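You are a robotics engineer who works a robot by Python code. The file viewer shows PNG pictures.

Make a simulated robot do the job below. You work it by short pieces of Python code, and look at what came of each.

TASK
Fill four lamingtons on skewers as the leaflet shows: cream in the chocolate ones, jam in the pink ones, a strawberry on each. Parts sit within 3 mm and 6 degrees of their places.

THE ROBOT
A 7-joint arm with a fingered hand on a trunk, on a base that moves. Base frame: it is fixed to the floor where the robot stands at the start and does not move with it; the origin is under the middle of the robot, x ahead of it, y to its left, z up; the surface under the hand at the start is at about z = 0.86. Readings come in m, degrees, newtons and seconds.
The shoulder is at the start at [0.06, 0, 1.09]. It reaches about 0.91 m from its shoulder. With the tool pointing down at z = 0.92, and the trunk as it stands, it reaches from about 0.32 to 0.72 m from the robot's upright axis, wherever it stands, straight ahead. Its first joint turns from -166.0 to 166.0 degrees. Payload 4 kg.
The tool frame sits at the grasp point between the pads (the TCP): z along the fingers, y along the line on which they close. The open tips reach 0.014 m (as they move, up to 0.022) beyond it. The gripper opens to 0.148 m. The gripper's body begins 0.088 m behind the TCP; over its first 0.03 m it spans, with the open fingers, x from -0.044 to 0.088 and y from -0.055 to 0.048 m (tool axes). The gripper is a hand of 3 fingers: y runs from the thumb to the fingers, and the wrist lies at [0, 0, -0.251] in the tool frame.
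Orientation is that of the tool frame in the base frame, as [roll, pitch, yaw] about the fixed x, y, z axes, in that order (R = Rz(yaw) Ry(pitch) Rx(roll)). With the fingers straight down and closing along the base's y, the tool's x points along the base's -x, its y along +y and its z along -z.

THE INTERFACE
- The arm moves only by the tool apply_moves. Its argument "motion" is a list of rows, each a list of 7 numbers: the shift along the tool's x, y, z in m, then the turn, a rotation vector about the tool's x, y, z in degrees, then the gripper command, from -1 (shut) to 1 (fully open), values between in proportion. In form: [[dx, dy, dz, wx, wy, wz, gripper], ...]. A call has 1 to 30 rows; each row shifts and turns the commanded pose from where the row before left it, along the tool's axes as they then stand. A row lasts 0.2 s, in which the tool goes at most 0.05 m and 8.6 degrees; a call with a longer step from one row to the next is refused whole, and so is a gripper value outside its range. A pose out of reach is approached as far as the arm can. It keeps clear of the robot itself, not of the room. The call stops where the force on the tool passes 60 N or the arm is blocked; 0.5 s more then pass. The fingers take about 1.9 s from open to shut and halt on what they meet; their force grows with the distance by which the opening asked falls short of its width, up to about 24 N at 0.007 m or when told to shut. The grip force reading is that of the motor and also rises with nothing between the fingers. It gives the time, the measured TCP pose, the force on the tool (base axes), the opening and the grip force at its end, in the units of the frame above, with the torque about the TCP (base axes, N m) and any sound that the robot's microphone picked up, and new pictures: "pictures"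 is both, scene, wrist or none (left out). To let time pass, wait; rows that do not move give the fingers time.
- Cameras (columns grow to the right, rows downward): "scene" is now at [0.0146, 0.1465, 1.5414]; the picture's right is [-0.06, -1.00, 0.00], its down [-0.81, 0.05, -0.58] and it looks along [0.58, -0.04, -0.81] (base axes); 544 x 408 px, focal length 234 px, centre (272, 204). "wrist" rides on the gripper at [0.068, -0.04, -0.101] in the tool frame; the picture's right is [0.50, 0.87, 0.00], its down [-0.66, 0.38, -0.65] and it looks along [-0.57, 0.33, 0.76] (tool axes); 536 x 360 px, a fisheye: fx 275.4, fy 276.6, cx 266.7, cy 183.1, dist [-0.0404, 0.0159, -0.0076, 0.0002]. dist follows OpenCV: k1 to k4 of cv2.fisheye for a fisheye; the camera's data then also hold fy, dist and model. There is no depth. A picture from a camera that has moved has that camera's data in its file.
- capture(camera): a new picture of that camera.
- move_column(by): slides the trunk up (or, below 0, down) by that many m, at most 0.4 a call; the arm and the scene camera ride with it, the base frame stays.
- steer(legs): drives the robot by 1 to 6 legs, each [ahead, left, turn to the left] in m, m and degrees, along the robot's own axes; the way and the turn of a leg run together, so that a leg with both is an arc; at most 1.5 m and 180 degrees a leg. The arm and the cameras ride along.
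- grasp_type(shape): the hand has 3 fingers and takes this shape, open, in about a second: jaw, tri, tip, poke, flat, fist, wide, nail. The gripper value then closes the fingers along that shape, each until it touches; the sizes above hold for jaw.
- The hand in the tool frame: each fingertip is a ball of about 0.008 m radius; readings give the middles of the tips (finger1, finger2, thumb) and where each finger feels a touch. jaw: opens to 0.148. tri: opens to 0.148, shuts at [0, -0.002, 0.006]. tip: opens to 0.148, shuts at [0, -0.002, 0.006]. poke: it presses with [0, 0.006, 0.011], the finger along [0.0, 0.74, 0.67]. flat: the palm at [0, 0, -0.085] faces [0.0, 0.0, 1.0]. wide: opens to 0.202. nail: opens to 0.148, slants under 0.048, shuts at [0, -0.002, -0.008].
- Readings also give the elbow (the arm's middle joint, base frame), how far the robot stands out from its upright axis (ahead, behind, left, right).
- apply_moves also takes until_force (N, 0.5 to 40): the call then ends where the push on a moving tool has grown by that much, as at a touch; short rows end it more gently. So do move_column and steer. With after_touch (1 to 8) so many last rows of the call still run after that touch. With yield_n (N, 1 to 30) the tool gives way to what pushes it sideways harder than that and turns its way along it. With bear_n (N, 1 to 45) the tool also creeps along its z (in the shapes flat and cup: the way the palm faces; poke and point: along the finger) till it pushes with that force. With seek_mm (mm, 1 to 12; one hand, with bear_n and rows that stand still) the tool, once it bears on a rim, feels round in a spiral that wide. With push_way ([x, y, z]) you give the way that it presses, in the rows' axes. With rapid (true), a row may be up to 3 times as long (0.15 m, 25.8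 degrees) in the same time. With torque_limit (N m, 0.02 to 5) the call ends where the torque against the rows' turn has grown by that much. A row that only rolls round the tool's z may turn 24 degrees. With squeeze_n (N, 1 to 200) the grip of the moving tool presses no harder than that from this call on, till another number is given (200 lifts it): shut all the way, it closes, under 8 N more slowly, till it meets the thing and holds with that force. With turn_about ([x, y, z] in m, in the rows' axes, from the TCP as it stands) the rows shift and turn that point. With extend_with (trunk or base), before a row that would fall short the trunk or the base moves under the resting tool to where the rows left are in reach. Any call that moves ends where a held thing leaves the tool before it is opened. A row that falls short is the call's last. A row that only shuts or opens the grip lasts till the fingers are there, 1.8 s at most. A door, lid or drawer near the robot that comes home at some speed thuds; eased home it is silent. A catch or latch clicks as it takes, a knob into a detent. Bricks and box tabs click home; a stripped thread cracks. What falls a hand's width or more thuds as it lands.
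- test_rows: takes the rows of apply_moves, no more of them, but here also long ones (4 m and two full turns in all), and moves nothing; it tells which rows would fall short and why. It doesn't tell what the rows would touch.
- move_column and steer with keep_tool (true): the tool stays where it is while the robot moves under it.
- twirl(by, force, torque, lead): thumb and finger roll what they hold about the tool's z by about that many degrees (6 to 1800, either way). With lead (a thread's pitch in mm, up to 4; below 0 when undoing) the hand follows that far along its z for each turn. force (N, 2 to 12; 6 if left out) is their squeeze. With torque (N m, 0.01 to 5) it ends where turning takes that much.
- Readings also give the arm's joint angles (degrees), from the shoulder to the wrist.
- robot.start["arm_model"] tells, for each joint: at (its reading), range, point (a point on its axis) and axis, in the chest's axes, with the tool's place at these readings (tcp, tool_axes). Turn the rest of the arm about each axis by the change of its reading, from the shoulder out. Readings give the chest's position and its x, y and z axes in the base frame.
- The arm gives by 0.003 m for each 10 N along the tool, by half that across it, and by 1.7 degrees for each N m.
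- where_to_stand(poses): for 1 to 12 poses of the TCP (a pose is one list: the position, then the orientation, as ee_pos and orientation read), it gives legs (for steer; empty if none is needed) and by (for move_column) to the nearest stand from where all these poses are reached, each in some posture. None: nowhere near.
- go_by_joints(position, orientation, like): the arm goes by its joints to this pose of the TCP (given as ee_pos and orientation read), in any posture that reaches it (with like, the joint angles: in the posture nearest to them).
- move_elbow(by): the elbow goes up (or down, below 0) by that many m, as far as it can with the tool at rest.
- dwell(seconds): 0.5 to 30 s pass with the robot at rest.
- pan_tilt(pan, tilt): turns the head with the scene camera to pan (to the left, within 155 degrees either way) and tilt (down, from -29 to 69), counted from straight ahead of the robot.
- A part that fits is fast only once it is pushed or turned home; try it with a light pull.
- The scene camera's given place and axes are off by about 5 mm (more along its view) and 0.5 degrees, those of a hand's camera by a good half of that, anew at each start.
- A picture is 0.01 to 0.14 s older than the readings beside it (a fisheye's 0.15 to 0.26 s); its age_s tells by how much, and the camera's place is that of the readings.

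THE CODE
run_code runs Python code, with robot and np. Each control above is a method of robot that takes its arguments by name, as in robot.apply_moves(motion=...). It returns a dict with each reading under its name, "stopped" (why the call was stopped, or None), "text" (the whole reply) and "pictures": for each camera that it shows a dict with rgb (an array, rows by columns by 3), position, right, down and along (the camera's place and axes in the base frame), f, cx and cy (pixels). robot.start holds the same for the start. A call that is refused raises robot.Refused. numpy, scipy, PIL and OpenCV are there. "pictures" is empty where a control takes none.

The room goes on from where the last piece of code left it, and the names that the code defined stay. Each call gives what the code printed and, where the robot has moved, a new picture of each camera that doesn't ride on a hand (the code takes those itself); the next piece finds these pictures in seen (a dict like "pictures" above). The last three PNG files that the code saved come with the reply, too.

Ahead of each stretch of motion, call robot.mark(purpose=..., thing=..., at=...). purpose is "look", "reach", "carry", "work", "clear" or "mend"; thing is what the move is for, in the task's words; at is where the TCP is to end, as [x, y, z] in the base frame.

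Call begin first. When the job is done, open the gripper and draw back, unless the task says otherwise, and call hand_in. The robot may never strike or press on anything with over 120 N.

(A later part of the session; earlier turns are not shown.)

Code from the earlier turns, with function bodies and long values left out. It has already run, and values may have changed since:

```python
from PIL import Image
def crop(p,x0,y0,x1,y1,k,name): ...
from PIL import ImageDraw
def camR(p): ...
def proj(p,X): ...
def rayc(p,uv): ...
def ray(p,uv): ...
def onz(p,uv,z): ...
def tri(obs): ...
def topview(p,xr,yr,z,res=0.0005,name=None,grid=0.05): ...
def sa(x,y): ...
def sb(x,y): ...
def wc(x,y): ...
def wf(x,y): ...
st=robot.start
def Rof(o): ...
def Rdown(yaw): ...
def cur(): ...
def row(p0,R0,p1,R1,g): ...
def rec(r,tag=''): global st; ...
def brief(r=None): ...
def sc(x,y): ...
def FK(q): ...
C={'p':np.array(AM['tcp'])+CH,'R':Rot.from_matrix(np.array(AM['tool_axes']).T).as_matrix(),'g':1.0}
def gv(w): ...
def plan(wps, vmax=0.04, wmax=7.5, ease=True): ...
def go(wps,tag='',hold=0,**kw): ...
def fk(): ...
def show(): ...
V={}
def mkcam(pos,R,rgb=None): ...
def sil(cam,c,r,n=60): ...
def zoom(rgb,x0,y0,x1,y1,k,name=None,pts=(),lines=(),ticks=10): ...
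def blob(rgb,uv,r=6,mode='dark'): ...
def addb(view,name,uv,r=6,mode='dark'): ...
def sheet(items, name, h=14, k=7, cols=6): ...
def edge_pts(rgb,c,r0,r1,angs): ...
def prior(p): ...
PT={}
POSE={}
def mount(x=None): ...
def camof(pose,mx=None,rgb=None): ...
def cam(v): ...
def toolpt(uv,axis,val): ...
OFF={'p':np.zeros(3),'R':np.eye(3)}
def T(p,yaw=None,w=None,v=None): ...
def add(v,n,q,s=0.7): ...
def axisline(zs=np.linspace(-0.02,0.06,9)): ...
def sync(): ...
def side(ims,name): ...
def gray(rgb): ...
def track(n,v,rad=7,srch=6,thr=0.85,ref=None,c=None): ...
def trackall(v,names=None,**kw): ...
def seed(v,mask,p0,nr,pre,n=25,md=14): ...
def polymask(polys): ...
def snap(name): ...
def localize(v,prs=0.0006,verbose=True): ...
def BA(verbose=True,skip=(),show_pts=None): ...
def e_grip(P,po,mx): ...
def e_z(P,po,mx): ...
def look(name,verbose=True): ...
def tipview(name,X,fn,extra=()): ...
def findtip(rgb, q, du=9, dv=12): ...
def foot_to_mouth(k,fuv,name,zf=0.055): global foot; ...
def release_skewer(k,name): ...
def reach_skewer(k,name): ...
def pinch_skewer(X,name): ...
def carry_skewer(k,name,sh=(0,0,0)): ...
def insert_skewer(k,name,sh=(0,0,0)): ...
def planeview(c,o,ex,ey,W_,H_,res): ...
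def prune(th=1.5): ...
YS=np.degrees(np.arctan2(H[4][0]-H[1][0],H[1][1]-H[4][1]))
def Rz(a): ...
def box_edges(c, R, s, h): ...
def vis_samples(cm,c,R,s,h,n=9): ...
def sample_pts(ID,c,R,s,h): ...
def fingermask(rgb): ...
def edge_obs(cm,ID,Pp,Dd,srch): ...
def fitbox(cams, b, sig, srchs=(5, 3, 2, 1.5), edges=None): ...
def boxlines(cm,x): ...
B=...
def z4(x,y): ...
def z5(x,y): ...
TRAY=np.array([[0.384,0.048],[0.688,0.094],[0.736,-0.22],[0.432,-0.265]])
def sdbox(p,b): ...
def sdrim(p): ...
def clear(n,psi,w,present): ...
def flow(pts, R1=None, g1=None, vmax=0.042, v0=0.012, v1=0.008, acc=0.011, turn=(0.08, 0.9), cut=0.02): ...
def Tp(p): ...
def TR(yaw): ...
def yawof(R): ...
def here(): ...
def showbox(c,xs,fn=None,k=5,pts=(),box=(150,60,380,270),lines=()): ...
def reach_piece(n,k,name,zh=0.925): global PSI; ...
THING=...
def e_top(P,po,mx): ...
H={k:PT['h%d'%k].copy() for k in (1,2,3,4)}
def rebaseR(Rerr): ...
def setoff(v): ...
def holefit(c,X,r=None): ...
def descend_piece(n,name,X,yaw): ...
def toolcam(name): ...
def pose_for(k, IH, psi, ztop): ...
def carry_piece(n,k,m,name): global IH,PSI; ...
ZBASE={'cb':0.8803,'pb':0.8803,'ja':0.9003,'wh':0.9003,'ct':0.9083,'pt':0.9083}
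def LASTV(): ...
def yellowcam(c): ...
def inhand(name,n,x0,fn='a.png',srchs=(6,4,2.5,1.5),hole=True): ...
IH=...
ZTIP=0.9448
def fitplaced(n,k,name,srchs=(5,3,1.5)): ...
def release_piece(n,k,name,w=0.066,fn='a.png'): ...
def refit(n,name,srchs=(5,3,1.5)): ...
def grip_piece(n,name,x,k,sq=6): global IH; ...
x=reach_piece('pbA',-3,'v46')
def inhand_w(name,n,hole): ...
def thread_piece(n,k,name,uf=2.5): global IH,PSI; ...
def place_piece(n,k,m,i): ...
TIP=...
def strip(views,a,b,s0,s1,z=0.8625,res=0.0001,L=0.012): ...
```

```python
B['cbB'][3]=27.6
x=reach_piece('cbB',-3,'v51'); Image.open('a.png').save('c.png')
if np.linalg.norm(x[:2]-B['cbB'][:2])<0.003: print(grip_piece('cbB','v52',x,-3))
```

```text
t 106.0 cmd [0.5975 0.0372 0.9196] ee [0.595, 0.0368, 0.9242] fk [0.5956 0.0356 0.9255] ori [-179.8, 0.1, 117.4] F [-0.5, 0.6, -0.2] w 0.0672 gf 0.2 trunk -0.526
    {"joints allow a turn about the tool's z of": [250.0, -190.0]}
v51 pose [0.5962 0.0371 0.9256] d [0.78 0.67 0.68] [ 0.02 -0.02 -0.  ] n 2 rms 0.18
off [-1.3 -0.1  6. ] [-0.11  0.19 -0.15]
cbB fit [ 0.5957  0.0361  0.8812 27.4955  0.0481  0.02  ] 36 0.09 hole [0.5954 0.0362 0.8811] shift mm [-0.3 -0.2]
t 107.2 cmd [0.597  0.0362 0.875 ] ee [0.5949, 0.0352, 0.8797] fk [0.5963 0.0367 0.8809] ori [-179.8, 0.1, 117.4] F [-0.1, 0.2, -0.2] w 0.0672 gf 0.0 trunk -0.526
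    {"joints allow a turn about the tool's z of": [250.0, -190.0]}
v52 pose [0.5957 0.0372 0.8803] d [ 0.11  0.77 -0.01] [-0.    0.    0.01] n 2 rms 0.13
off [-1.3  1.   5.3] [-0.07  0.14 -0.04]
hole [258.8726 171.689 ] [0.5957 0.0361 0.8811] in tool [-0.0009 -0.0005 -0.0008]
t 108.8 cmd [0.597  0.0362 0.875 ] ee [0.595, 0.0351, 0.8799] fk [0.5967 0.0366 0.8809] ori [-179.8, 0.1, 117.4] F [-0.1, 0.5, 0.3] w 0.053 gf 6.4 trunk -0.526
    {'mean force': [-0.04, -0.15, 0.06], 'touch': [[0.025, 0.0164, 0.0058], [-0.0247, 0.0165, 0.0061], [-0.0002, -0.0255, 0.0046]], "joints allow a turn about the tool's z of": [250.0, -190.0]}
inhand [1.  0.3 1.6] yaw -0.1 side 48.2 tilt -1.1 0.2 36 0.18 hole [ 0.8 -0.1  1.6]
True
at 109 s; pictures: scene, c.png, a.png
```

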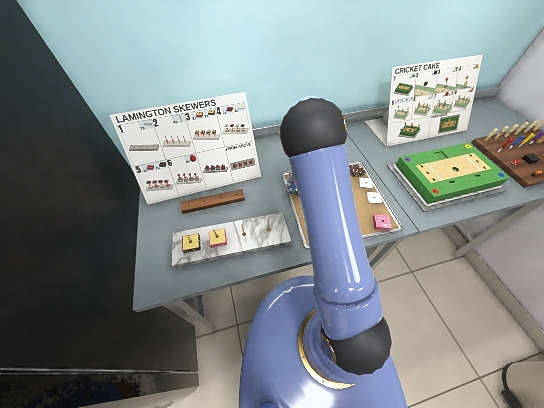

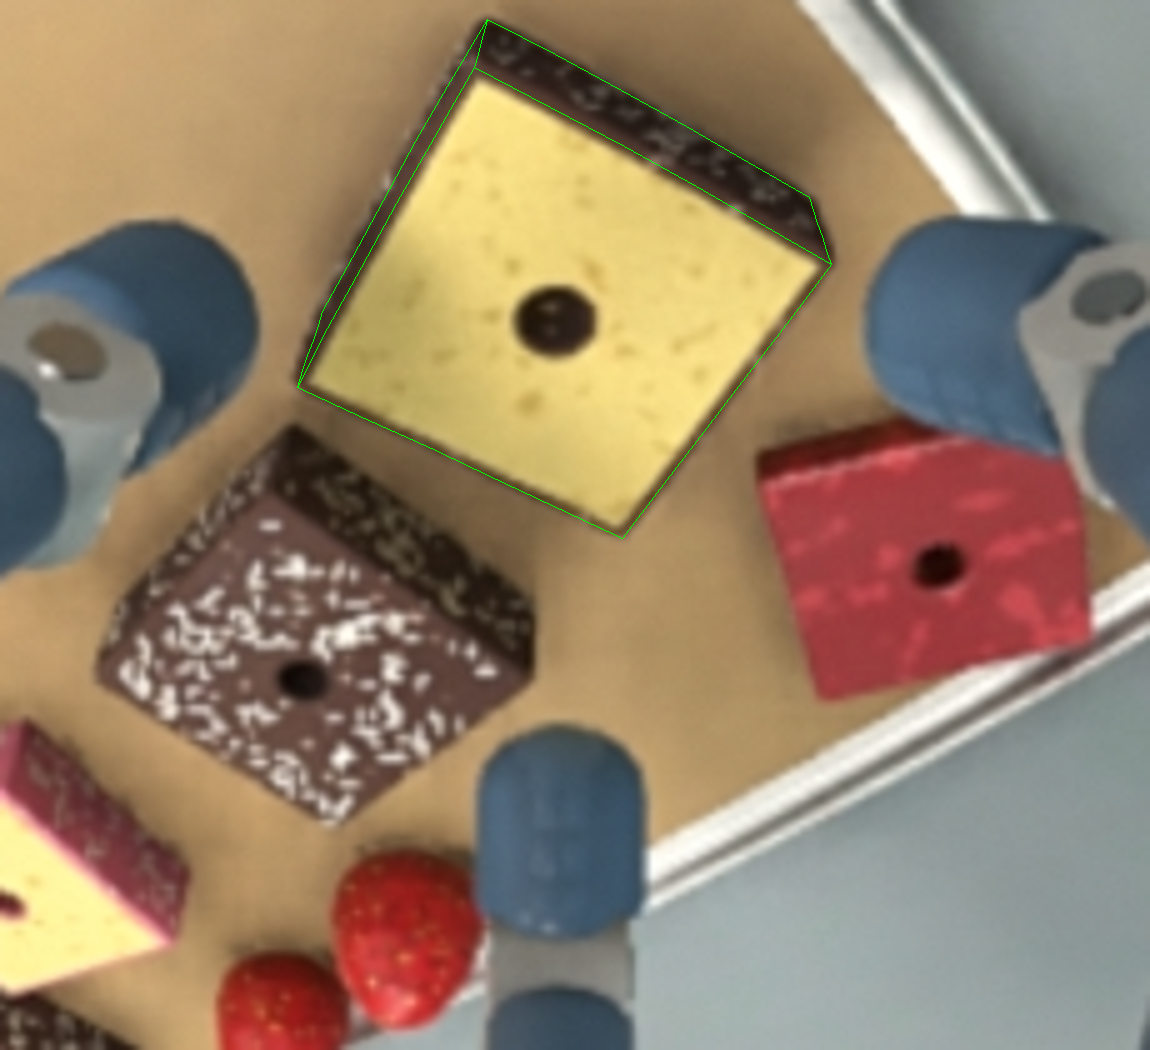

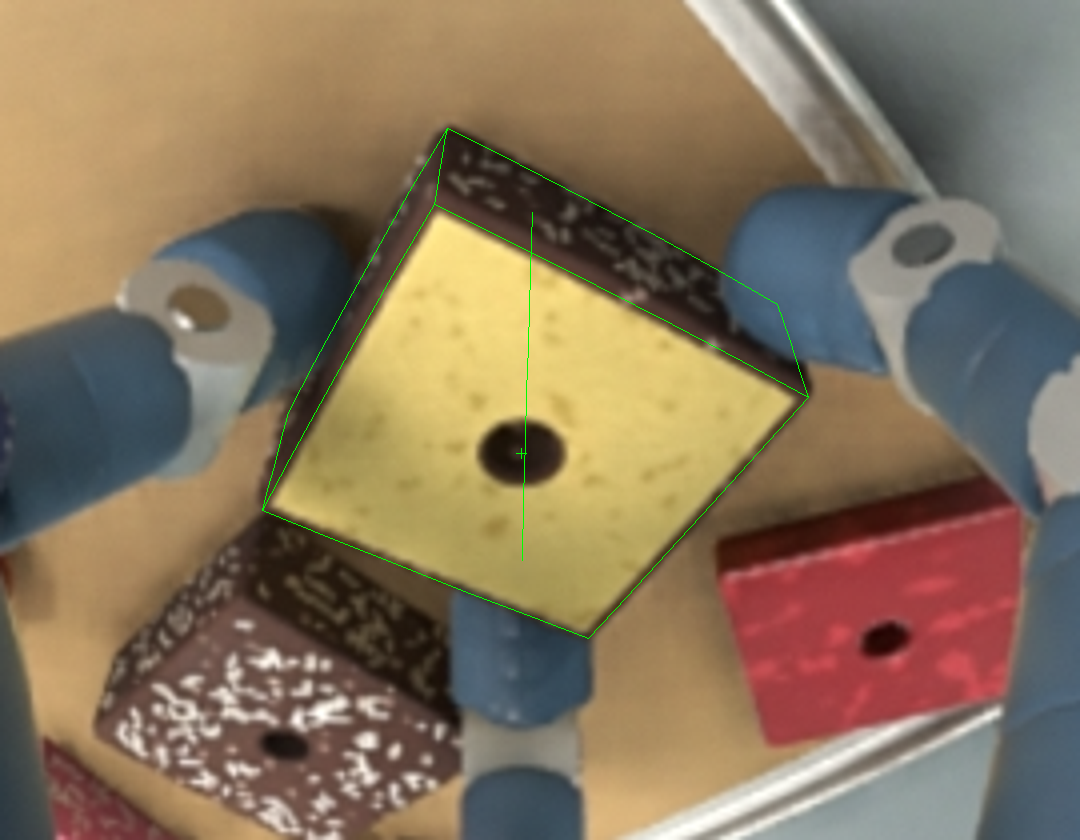

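```python
def carry_piece(n,k,m,name,psi=None):
    global PSI,IH
    h=B[n][5]; PSI=YS+90*m-IH[3]; lean=np.append((TIP[k]-H[k])[:2],0); t=pose_for(k,IH,PSI,ZTIP+0.005+h)+lean; zc=t[2]+0.016
    robot.mark(purpose='carry',thing=THING[n[:2]],at=list(pose_for(k,IH,PSI,ZBASE[n[:2]]+h)))
    p0=here(); d=np.append(t[:2]-p0[:2],0); L_=np.linalg.norm(d); d/=L_
    r=go(flow([Tp(p0+[0,0,0.045]),Tp(np.append((p0+d*min(0.07,L_*0.3))[:2],zc)),Tp([t[0],t[1],zc]),Tp(t)],TR(PSI),None,v0=0.007,v1=0.006,acc=0.009,cut=0.02,turn=(0.13,0.93)),hold=1,wmax=8.5)
    if r['stopped']: sync()
    c=look(name); IH=inhand(name,n,IH[:4]); po=POSE[name]; X=po[0]+po[1]@Rdown(0).T@IH[:3]
    print('piece over',X,'err to tip mm',np.round((X-TIP[k])[:2]*1e3,1),'yaw err %.1f'%((yawof(po[1])+IH[3]-YS+45)%90-45))
def thread_piece(n,k,name,uf=2.5):
    global PSI,IH
    h=B[n][5]; zt=ZBASE[n[:2]]+h; robot.mark(purpose='carry',thing=THING[n[:2]],at=list(pose_for(k,IH,PSI,zt)))
    m=round((PSI+IH[3]-YS)/90); dy=(YS+90*m-IH[3])-yawof(POSE[LASTV()][1]); dy=dy if abs(dy)>0.8 else 0; PSI+=dy
    t=Tp(pose_for(k,IH,PSI,zt)); R1=Rz(dy)@C['R']; z0=C['p'][2]; a=t[:2]+(TIP[k]-H[k])[:2]
    r=go([([a[0],a[1],z0-0.002],R1,None,0.005),([a[0],a[1],z0-0.012],None,None,0.005),([t[0],t[1],t[2]+0.003],None,None,0.005),(t+[0,0,-0.006],None,None,0.002)],until_force=uf)
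    if r['stopped']: C['p'][2]=fk()[0][2]-OFF['p'][2]-0.0008
    c=look(name); IH=inhand(name,n,IH[:4],hole=False,fn='b.png'); po=POSE[name]; X=po[0]+po[1]@Rdown(0).T@IH[:3]
    err=(X-H[k])[:2]; ye=(yawof(po[1])+IH[3]-YS+45)%90-45; print('piece top at',X,'want z',zt,'err mm',np.round(err*1e3,1),'yaw err %.1f'%ye)
    return bool(r['stopped']) and abs(X[2]-zt+0.001)<0.002 and np.linalg.norm(err)<0.0017 and abs(ye)<2.5
def place_piece(n,k,m,i,w=0.066):
    carry_piece(n,k,m,'v%d'%i); Image.open('a.png').save('c.png')
    po=POSE['v%d'%i]; X=po[0]+po[1]@Rdown(0).T@IH[:3]
    if st['stopped'] or np.linalg.norm((X-TIP[k])[:2])>0.004 or max(abs(IH[6]),abs(IH[7]))>3: print('HALT at hover'); return False
    if not thread_piece(n,k,'v%d'%(i+1)): print('HALT at thread'); return False
    release_piece(n,k,'v%d'%(i+2),w); return True
TIP[3][:2]=H[3][:2]+[0,0.0008]
place_piece('cbB',3,-1,53)
```

```text
t 111.8 cmd [0.4249 0.248  0.963 ] ee [0.4221, 0.2473, 0.9676] fk [0.4239 0.247  0.9682] ori [179.9, -0.2, 99.9] F [-0.3, 0.1, -0.7] w 0.0529 gf 5.6 trunk -0.526
    {'touch': [[0.0259, 0.0162, 0.0059], [-0.0247, 0.0161, 0.0054], [0.0001, -0.0261, 0.0048]], "joints allow a turn about the tool's z of": [200.0, -200.0]}
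v53 pose [0.4229 0.2481 0.968 ] d [0.03 0.9  0.16] [-0.04 -0.02  0.1 ] n 14 rms 0.2
off [-2.   0.1  5.1] [ 0.1  -0.16 -0.01]
inhand [ 0.3 -0.   1.8] yaw 0.5 side 47.4 tilt -0.3 0.4 36 0.1 hole [ 0.2 -0.3  1.8]
piece over [0.4229 0.2479 0.9699] err to tip mm [-1.1 -0.2] yaw err 0.7
t 115.8 cmd [0.426  0.2474 0.8874] ee [0.4243, 0.2459, 0.8955] fk [0.4257 0.2464 0.8979] ori [179.9, -0.2, 100.0] F [-0.3, 0.0, 1.4] w 0.0531 gf 6.2 trunk -0.526
    {'stopped': "stopped in row 18: the force on the tool changed by as much as was asked; the commanded pose now lies on the row's line, as far along as the tool got", 'touch': [[0.0257, 0.0169, 0.0062], [-0.0253, 0.0159, 0.0076], [0.0005, -0.0257, 0.0052]], "joints allow a turn about the tool's z of": [200.0, -250.0], 'stopped in row 18': "the force on the tool changed by as much as was asked; the commanded pose now lies on the row's line, as far along as the tool got"}
v54 pose [0.4248 0.2466 0.897 ] d [-0.05  0.29  0.09] [-0.   -0.01  0.02] n 8 rms 0.17
off [-1.3 -0.7  5. ] [ 0.18 -0.19  0.05]
inhand [ 0.3 -0.   2.1] yaw -0.3 side 47.4 tilt -0.0 -0.0 35 0.1 hole [ 0.3 -0.   2.1]
piece top at [0.4248 0.2463 0.8992] want z 0.9003 err mm [ 0.7 -1. ] yaw err -0.1
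t 118.3 cmd [0.426  0.2474 0.967 ] ee [0.4243, 0.2455, 0.9716] fk [0.425  0.2456 0.9718] ori [179.9, -0.3, 100.0] F [-0.2, -0.3, 0.0] w 0.0672 gf 0.1 trunk -0.526
    {"joints allow a turn about the tool's z of": [210.0, -200.0]}
v55 pose [0.4246 0.2466 0.9721] d [0.05 0.58 0.39] [ 0.03 -0.02  0.02] n 11 rms 0.16
off [-1.5 -0.8  5.1] [ 0.21 -0.17  0.03]
PLACED cbB 3 err mm [ 0.8 -0.6] z 0.8999 yaw err 0.1 side 47.9 36 0.08
at 118 s; pictures: scene, c.png, b.png, a.png
```

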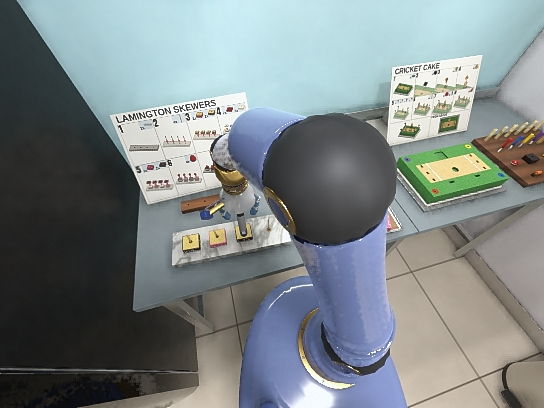

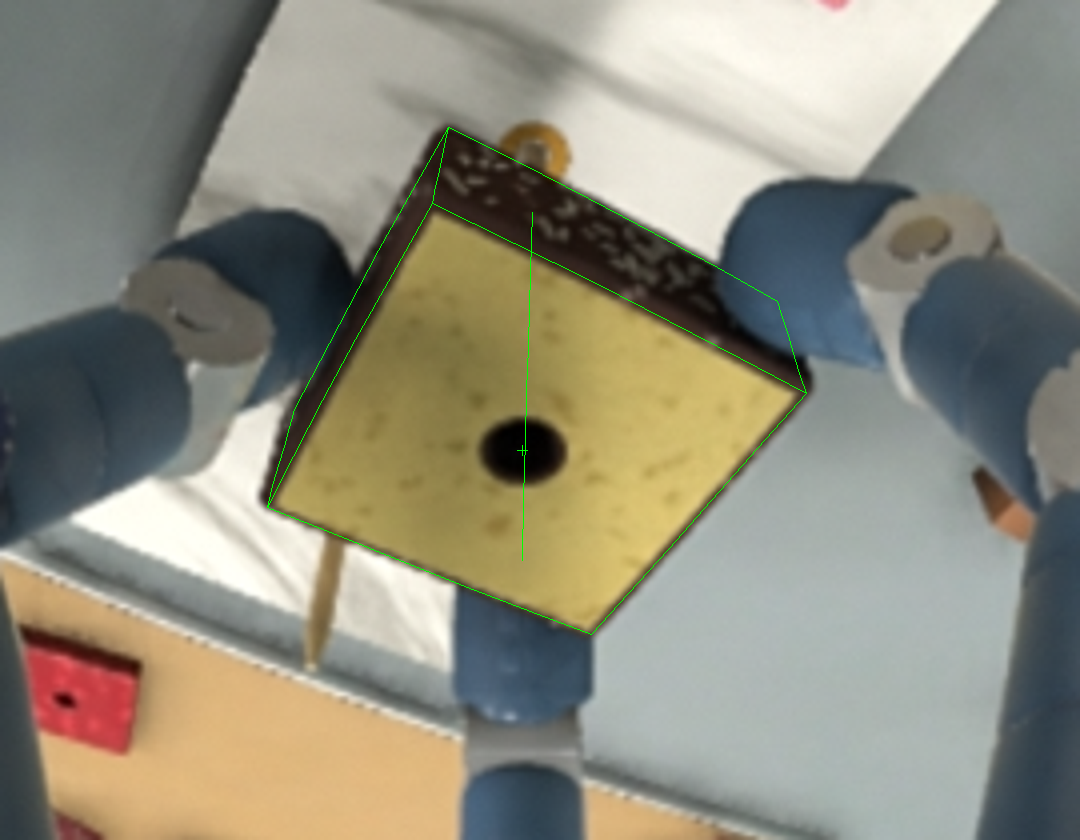

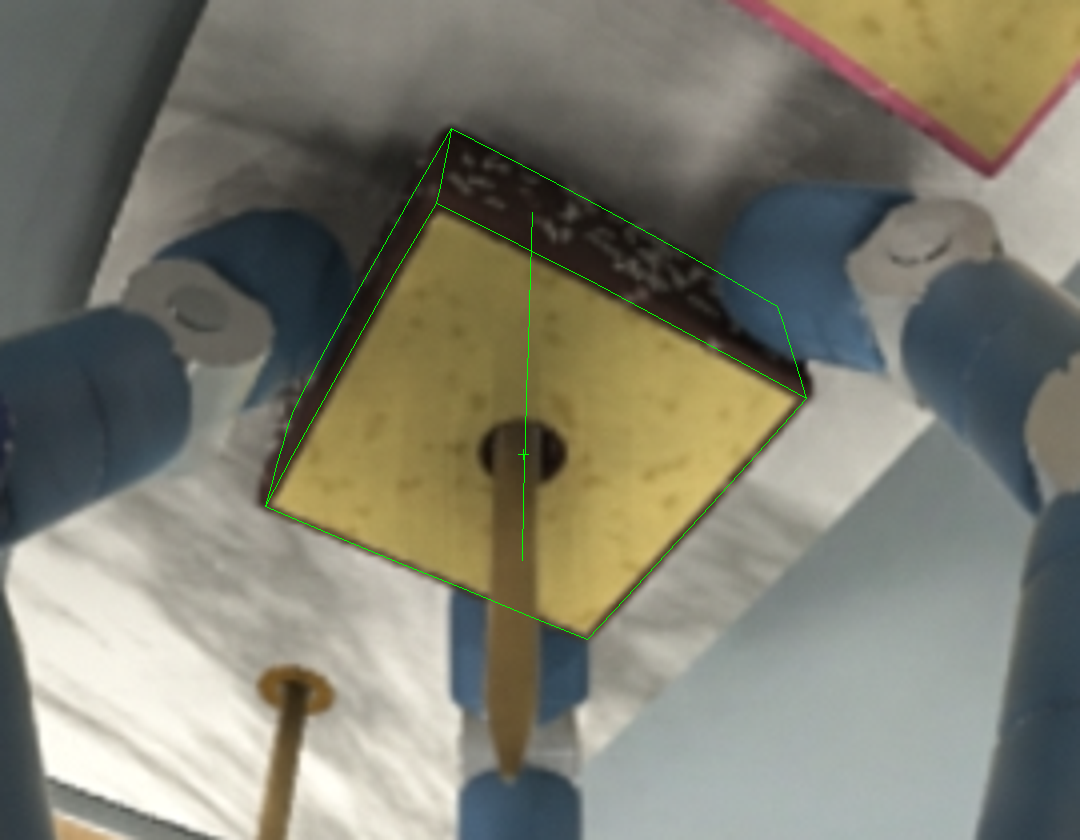

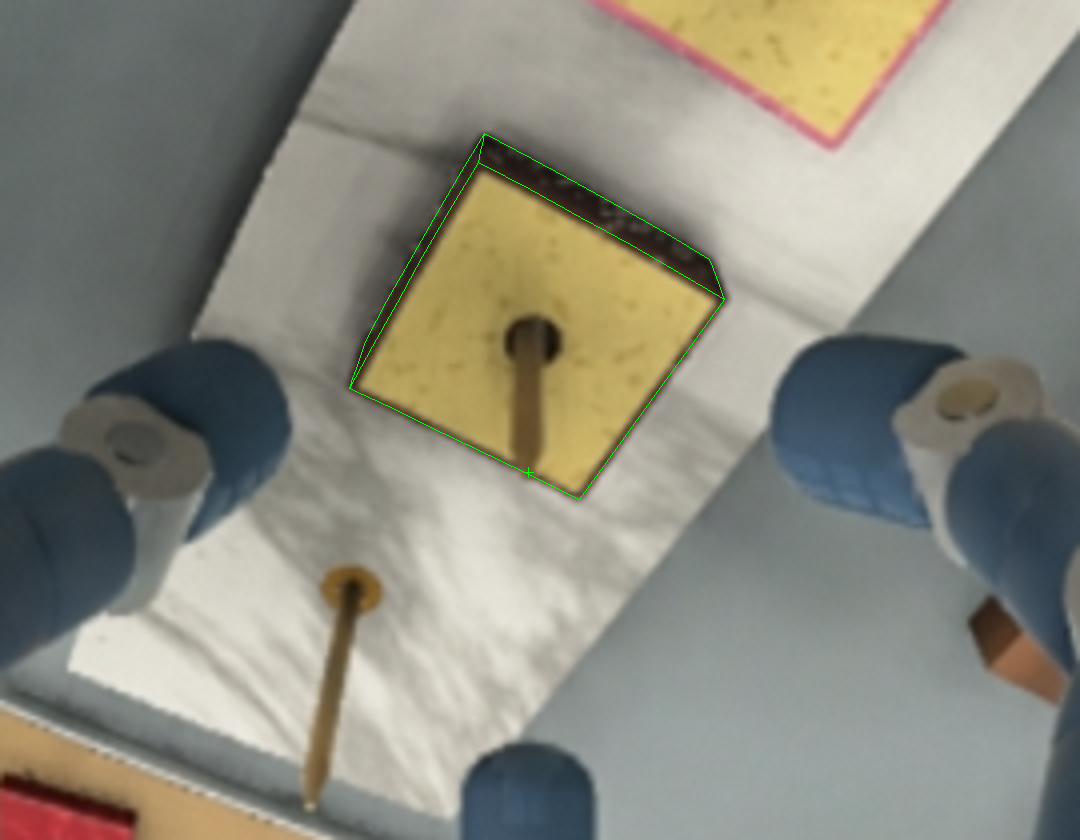

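```python
TIP[3]=onz(cam('v55'),(261,137.3),ZTIP); print(TIP[3]-H[3], onz(cam('v55'),(207.2,220.7),ZTIP)-H[4])
x=reach_piece('pbB',-2,'v56'); Image.open('a.png').save('c.png')
if np.linalg.norm(x[:2]-B['pbB'][:2])<0.003: print(grip_piece('pbB','v57',x,-2))
```

```text
[-0.0004 -0.      0.0642] [ 0.0003 -0.0003  0.0645]
t 121.7 cmd [ 0.6417 -0.1181  0.9199] ee [0.642, -0.1181, 0.9247] fk [ 0.6417 -0.1191  0.926 ] ori [180.0, -0.1, 115.1] F [0.3, -0.1, -0.1] w 0.0672 gf 0.2 trunk -0.526
    {"joints allow a turn about the tool's z of": [250.0, -160.0]}
v56 pose [ 0.6417 -0.1182  0.9255] d [0.06 0.51 0.45] [ 0.02 -0.    0.  ] n 1 rms 0.23
off [ 0.1 -0.1  5.6] [ 0.14 -0.02 -0.  ]
pbB fit [ 0.6403 -0.1188  0.8811 -4.1199  0.0452  0.02  ] 36 0.07 hole [ 0.6397 -0.1188  0.8811] shift mm [0.  0.1]
t 123.1 cmd [ 0.6402 -0.1188  0.8754] ee [0.639, -0.1196, 0.8796] fk [ 0.6403 -0.1186  0.8819] ori [180.0, -0.2, 116.0] F [-0.4, -0.5, 1.0] w 0.0672 gf 0.0 trunk -0.526
    {"joints allow a turn about the tool's z of": [250.0, -160.0]}
v57 pose [ 0.6392 -0.1188  0.8811] d [0. 0. 0.] [0. 0. 0.] n 0 rms None
off [-1.  -0.   5.7] [0.11 0.02 0.03]
hole [260.1586 170.5667] [ 0.6394 -0.1194  0.8811] in tool [-0.0006 -0.     -0.    ]
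t 124.6 cmd [ 0.6402 -0.1188  0.8754] ee [0.639, -0.1196, 0.8796] fk [ 0.6403 -0.1186  0.8819] ori [180.0, -0.2, 116.0] F [0.0, 0.0, 0.6] w 0.0537 gf 0.0 trunk -0.526
    {'mean force': [-0.18, 0.21, 0.0], "joints allow a turn about the tool's z of": [250.0, -160.0]}
inhand [ 5.7 -1.8  0.4] yaw -30.1 side 45.5 tilt -0.2 -0.1 36 0.05 hole [ 5.2 -2.3  0.4]
False
at 125 s; pictures: scene, c.png, a.png
```

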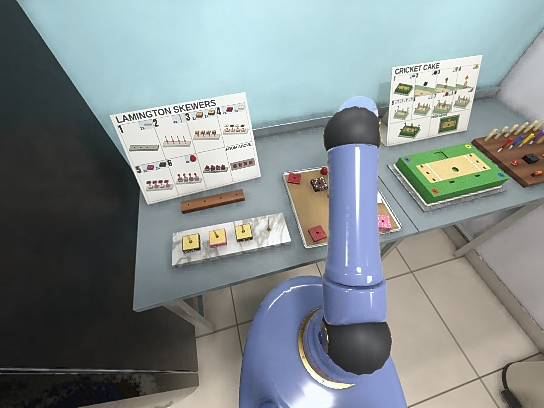

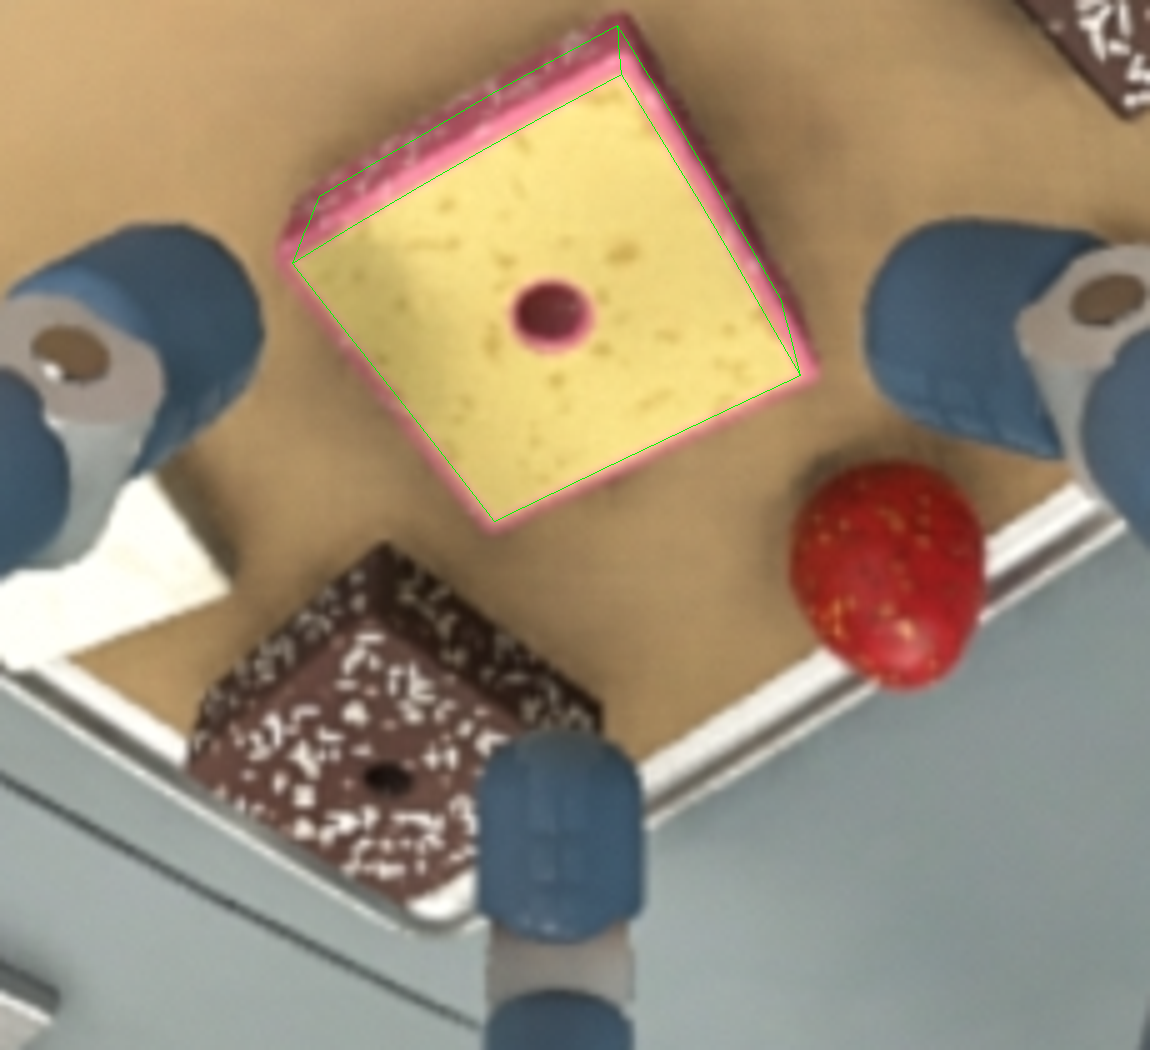

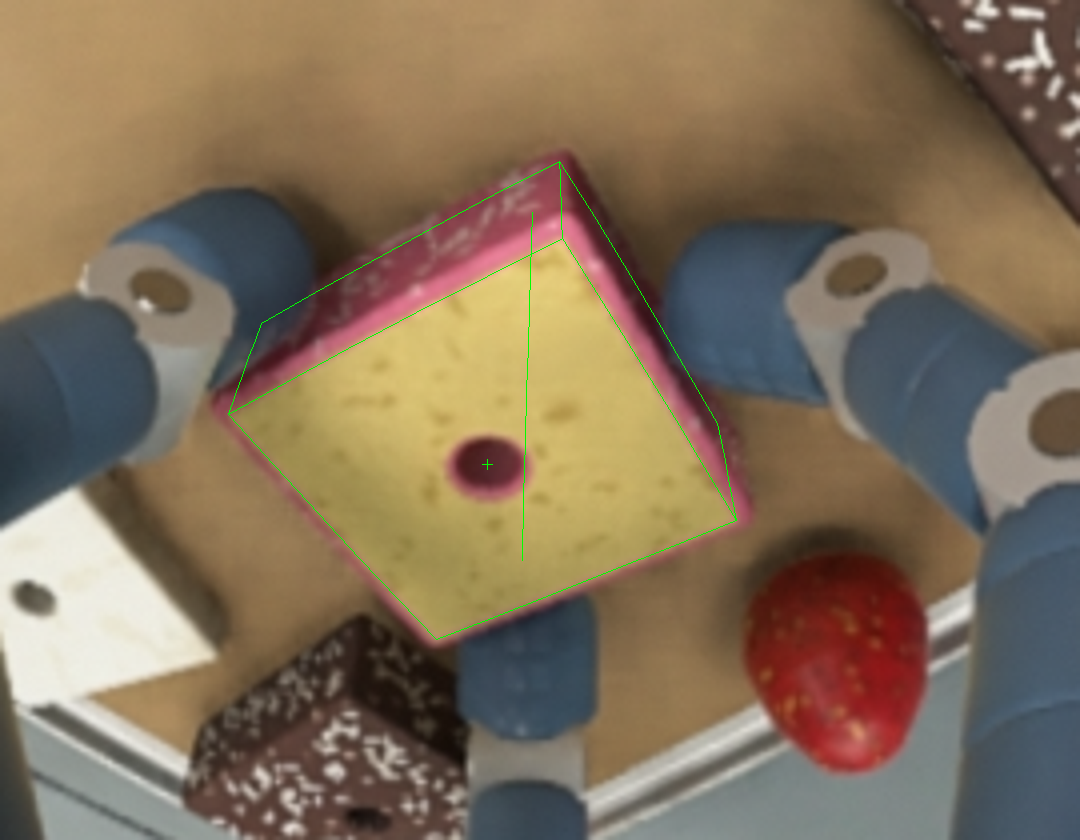

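```python
print(st['fingertips'])
go([(C['p'],None,-1)],hold=2); print(st['fingertips'])
snap('v57h'); IH=inhand('v57h','pbB',IH[:4])
```

```text
[[0.0222, 0.0116, 0.0062], [-0.0326, 0.0184, 0.0064], [0.0005, -0.0368, 0.0057]]
t 125.7 cmd [ 0.6402 -0.1188  0.8754] ee [0.639, -0.1196, 0.8797] fk [ 0.6403 -0.1186  0.8819] ori [180.0, -0.2, 116.0] F [-0.3, -0.2, -0.5] w 0.0457 gf 0.2 trunk -0.526
    {'mean force': [0.03, -0.06, 0.05], "joints allow a turn about the tool's z of": [250.0, -160.0]}
[[0.0095, 0.0042, 0.0067], [-0.0326, 0.0184, 0.0064], [0.0005, -0.0368, 0.0057]]
inhand [19.3 -9.6  0.3] yaw -29.6 side 45.6 tilt -0.1 -0.0 36 0.04 hole [19.  -9.9  0.3]
at 126 s; pictures: scene, a.png
```

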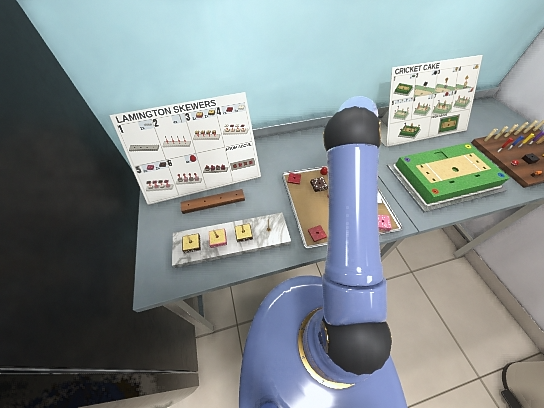

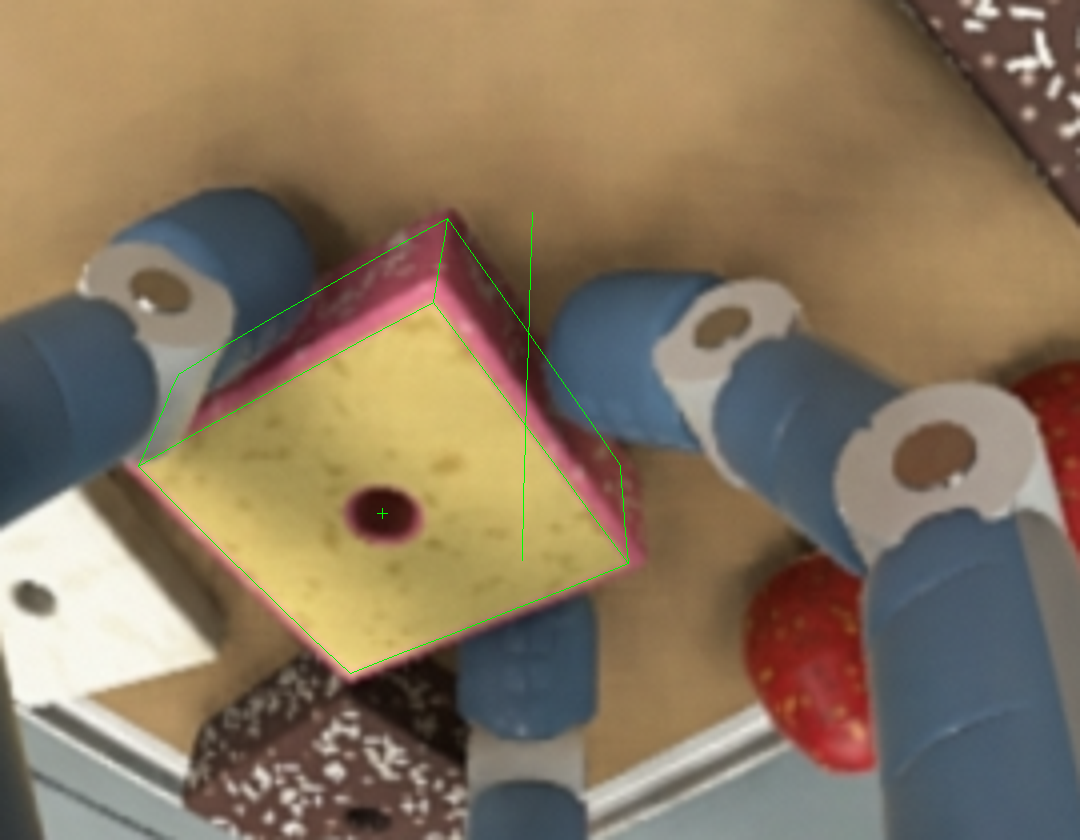

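```python
robot.mark(purpose='mend',thing='pink bottom half',at=list(here()))
go([(C['p'],None,-1)],hold=2); print(st['fingertips'])
snap('v57i'); IH=inhand('v57i','pbB',IH[:4]+[0.002,-0.001,0,0])
```

```text
t 126.5 cmd [ 0.6402 -0.1188  0.8754] ee [0.639, -0.1196, 0.8797] fk [ 0.6401 -0.1195  0.8821] ori [180.0, -0.2, 116.0] F [-0.5, -0.1, 1.0] w 0.0427 gf 6.2 trunk -0.526
    {'mean force': [-0.17, 0.0, -0.03], 'touch': [[-0.0014, -0.0002, 0.0051], [-0.0285, 0.0141, 0.0055], [-0.0031, -0.0299, 0.0061]], "joints allow a turn about the tool's z of": [250.0, -160.0]}
[[0.006, 0.0034, 0.005], [-0.0309, 0.0175, 0.0064], [-0.0003, -0.0341, 0.0057]]
inhand [ 23.9 -11.9   0.3] yaw -29.1 side 45.7 tilt 0.6 0.9 35 0.05 hole [ 23.2 -12.    0.3]
at 127 s; pictures: scene, a.png
```

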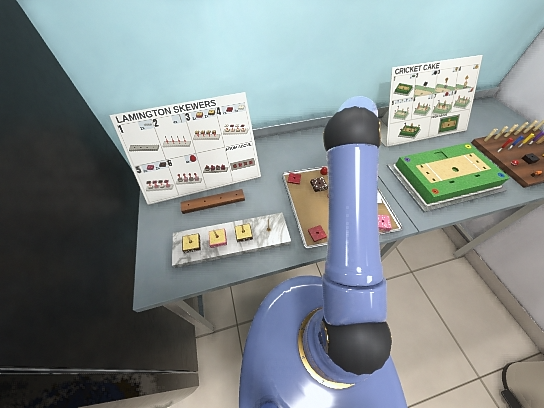

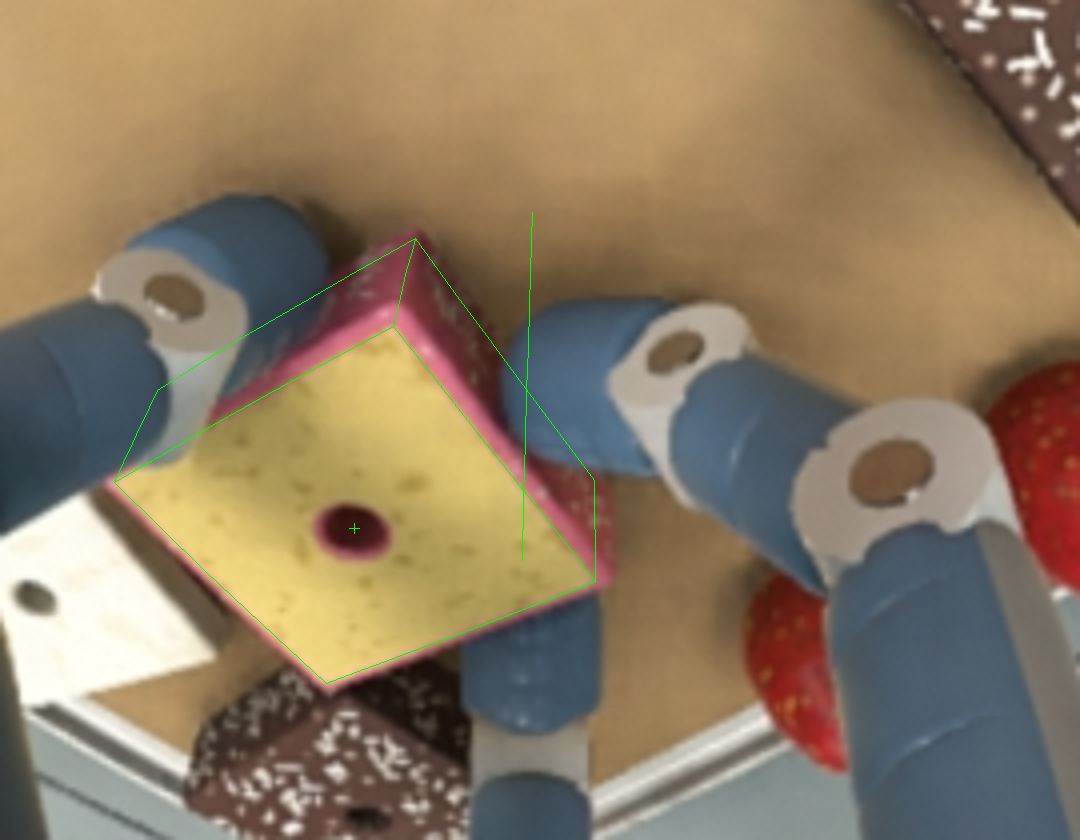

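```python
TIP[4]=np.array([*H[4][:2],ZTIP])
carry_piece('pbB',4,-2,'v58'); crop(V['v58'],0,0,536,360,2,'b.png')
c=cam('v58'); zoom(c['rgb'],0,0,536,360,2,'b.png',pts=[proj(c,H[j]) for j in H]+[proj(c,TIP[j]) for j in H]+[proj(c,PT['stF'])],ticks=0)
```

```text
t 130.0 cmd [0.4648 0.1745 0.9637] ee [0.4638, 0.1725, 0.9683] fk [0.4637 0.1732 0.9697] ori [-179.9, 0.0, 39.0] F [0.2, 0.0, -0.7] w 0.0427 gf 5.9 trunk -0.526
    {'touch': [[-0.001, -0.0008, 0.0056], [-0.0281, 0.013, 0.0058], [-0.0036, -0.0298, 0.0049]], "joints allow a turn about the tool's z of": [160.0, -240.0]}
v58 pose [0.4647 0.1732 0.9698] d [1.01 0.53 0.72] [-0.   -0.05  0.04] n 2 rms 0.35
off [-0.1 -1.3  6.1] [0.02 0.02 0.06]
inhand [ 24.4 -12.2   0.3] yaw -29.1 side 45.6 tilt 0.5 1.4 35 0.07 hole [ 23.9 -12.3   0.3]
piece over [0.4381 0.1674 0.9701] err to tip mm [ 0.3 -1.3] yaw err 0.1
at 130 s; pictures: scene, a.png, b.png
```

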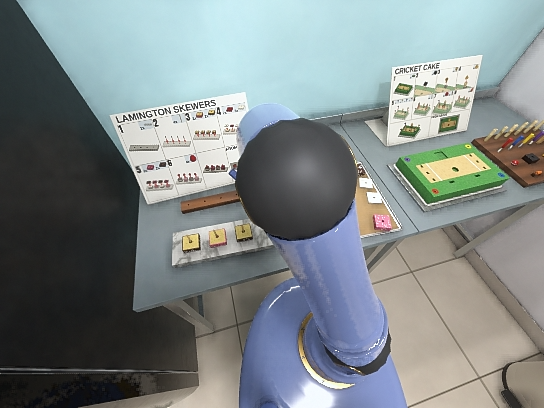

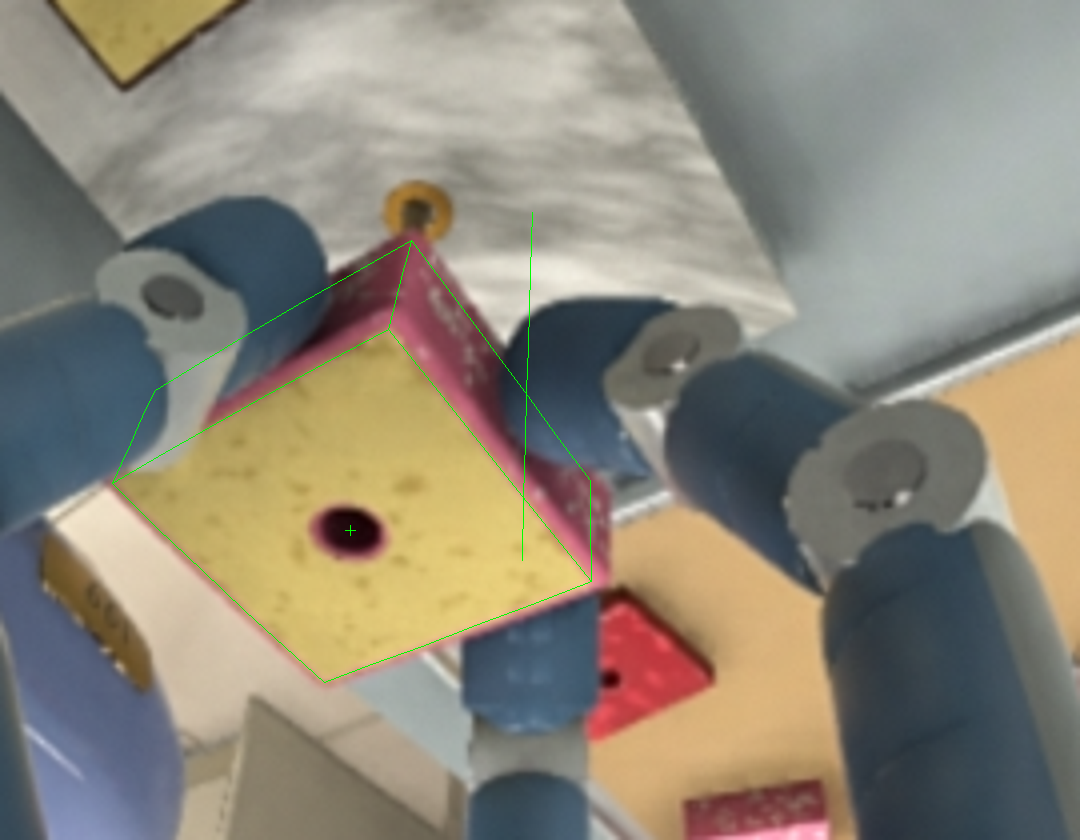

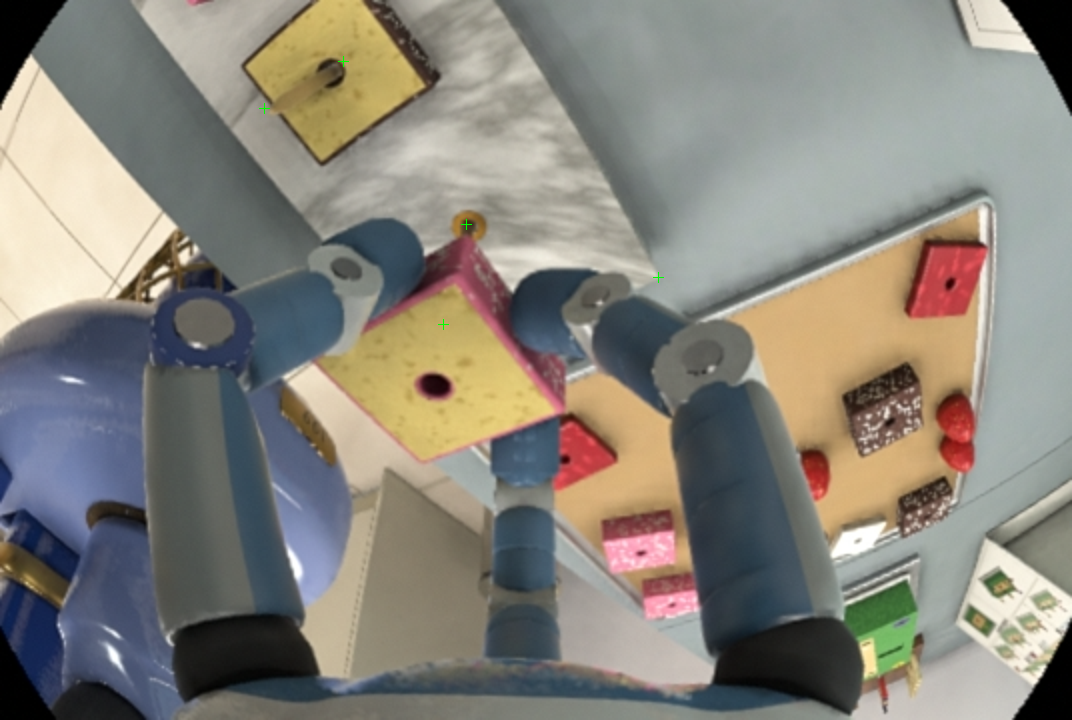

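```python
add('v58','h4',(234.1,112.5),0.3); localize('v58'); setoff('v58'); IH[:2]=[0.0241,-0.0122]
if thread_piece('pbB',4,'v59'): release_piece('pbB',4,'v60')
```

```text
v58 pose [0.4642 0.1738 0.9701] d [0.51 1.12 0.98] [ 0.   -0.07 -0.  ] n 3 rms 0.38
off [-0.6 -0.7  6.4] [ 0.02 -0.    0.02]
t 134.4 cmd [0.4647 0.175  0.8877] ee [0.4635, 0.1751, 0.8967] fk [0.4647 0.1739 0.8987] ori [-179.9, 0.0, 39.1] F [-0.4, -1.0, 1.6] w 0.0428 gf 6.0 trunk -0.526
    {'stopped': "stopped in row 19: the force on the tool changed by as much as was asked; the commanded pose now lies on the row's line, as far along as the tool got", 'touch': [[-0.0017, 0.0004, 0.0053], [-0.0272, 0.0134, 0.0054], [-0.0029, -0.0287, 0.0043]], "joints allow a turn about the tool's z of": [160.0, -300.0], 'stopped in row 19': "the force on the tool changed by as much as was asked; the commanded pose now lies on the row's line, as far along as the tool got"}
v59 pose [0.4643 0.1749 0.8976] d [ 0.37  0.42 -0.12] [0.01 0.   0.03] n 1 rms 0.22
off [-0.5 -0.   6. ] [0.1  0.07 0.11]
inhand [ 24.6 -11.9   0.4] yaw -29.1 side 45.8 tilt -0.0 -0.4 36 0.05 hole [ 24.6 -11.9   0.4]
piece top at [0.4377 0.1686 0.898 ] want z 0.9003 err mm [-0.1 -0. ] yaw err 0.1
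t 137.1 cmd [0.4647 0.175  0.966 ] ee [0.4658, 0.172, 0.9713] fk [0.465  0.1724 0.973 ] ori [-179.9, -0.1, 39.1] F [0.4, 0.2, 0.7] w 0.0663 gf 0.1 trunk -0.526
    {"joints allow a turn about the tool's z of": [160.0, -240.0]}
v60 pose [0.4655 0.1732 0.9719] d [ 0.3   0.77 -0.12] [ 0.02 -0.    0.04] n 2 rms 0.18
off [ 0.8 -1.7  5.9] [ 0.2 -0.   0.1]
PLACED pbB 4 err mm [1.4 1.1] z 0.8997 yaw err 0.0 side 45.0 32 0.05
at 137 s; pictures: scene, b.png, a.png
```

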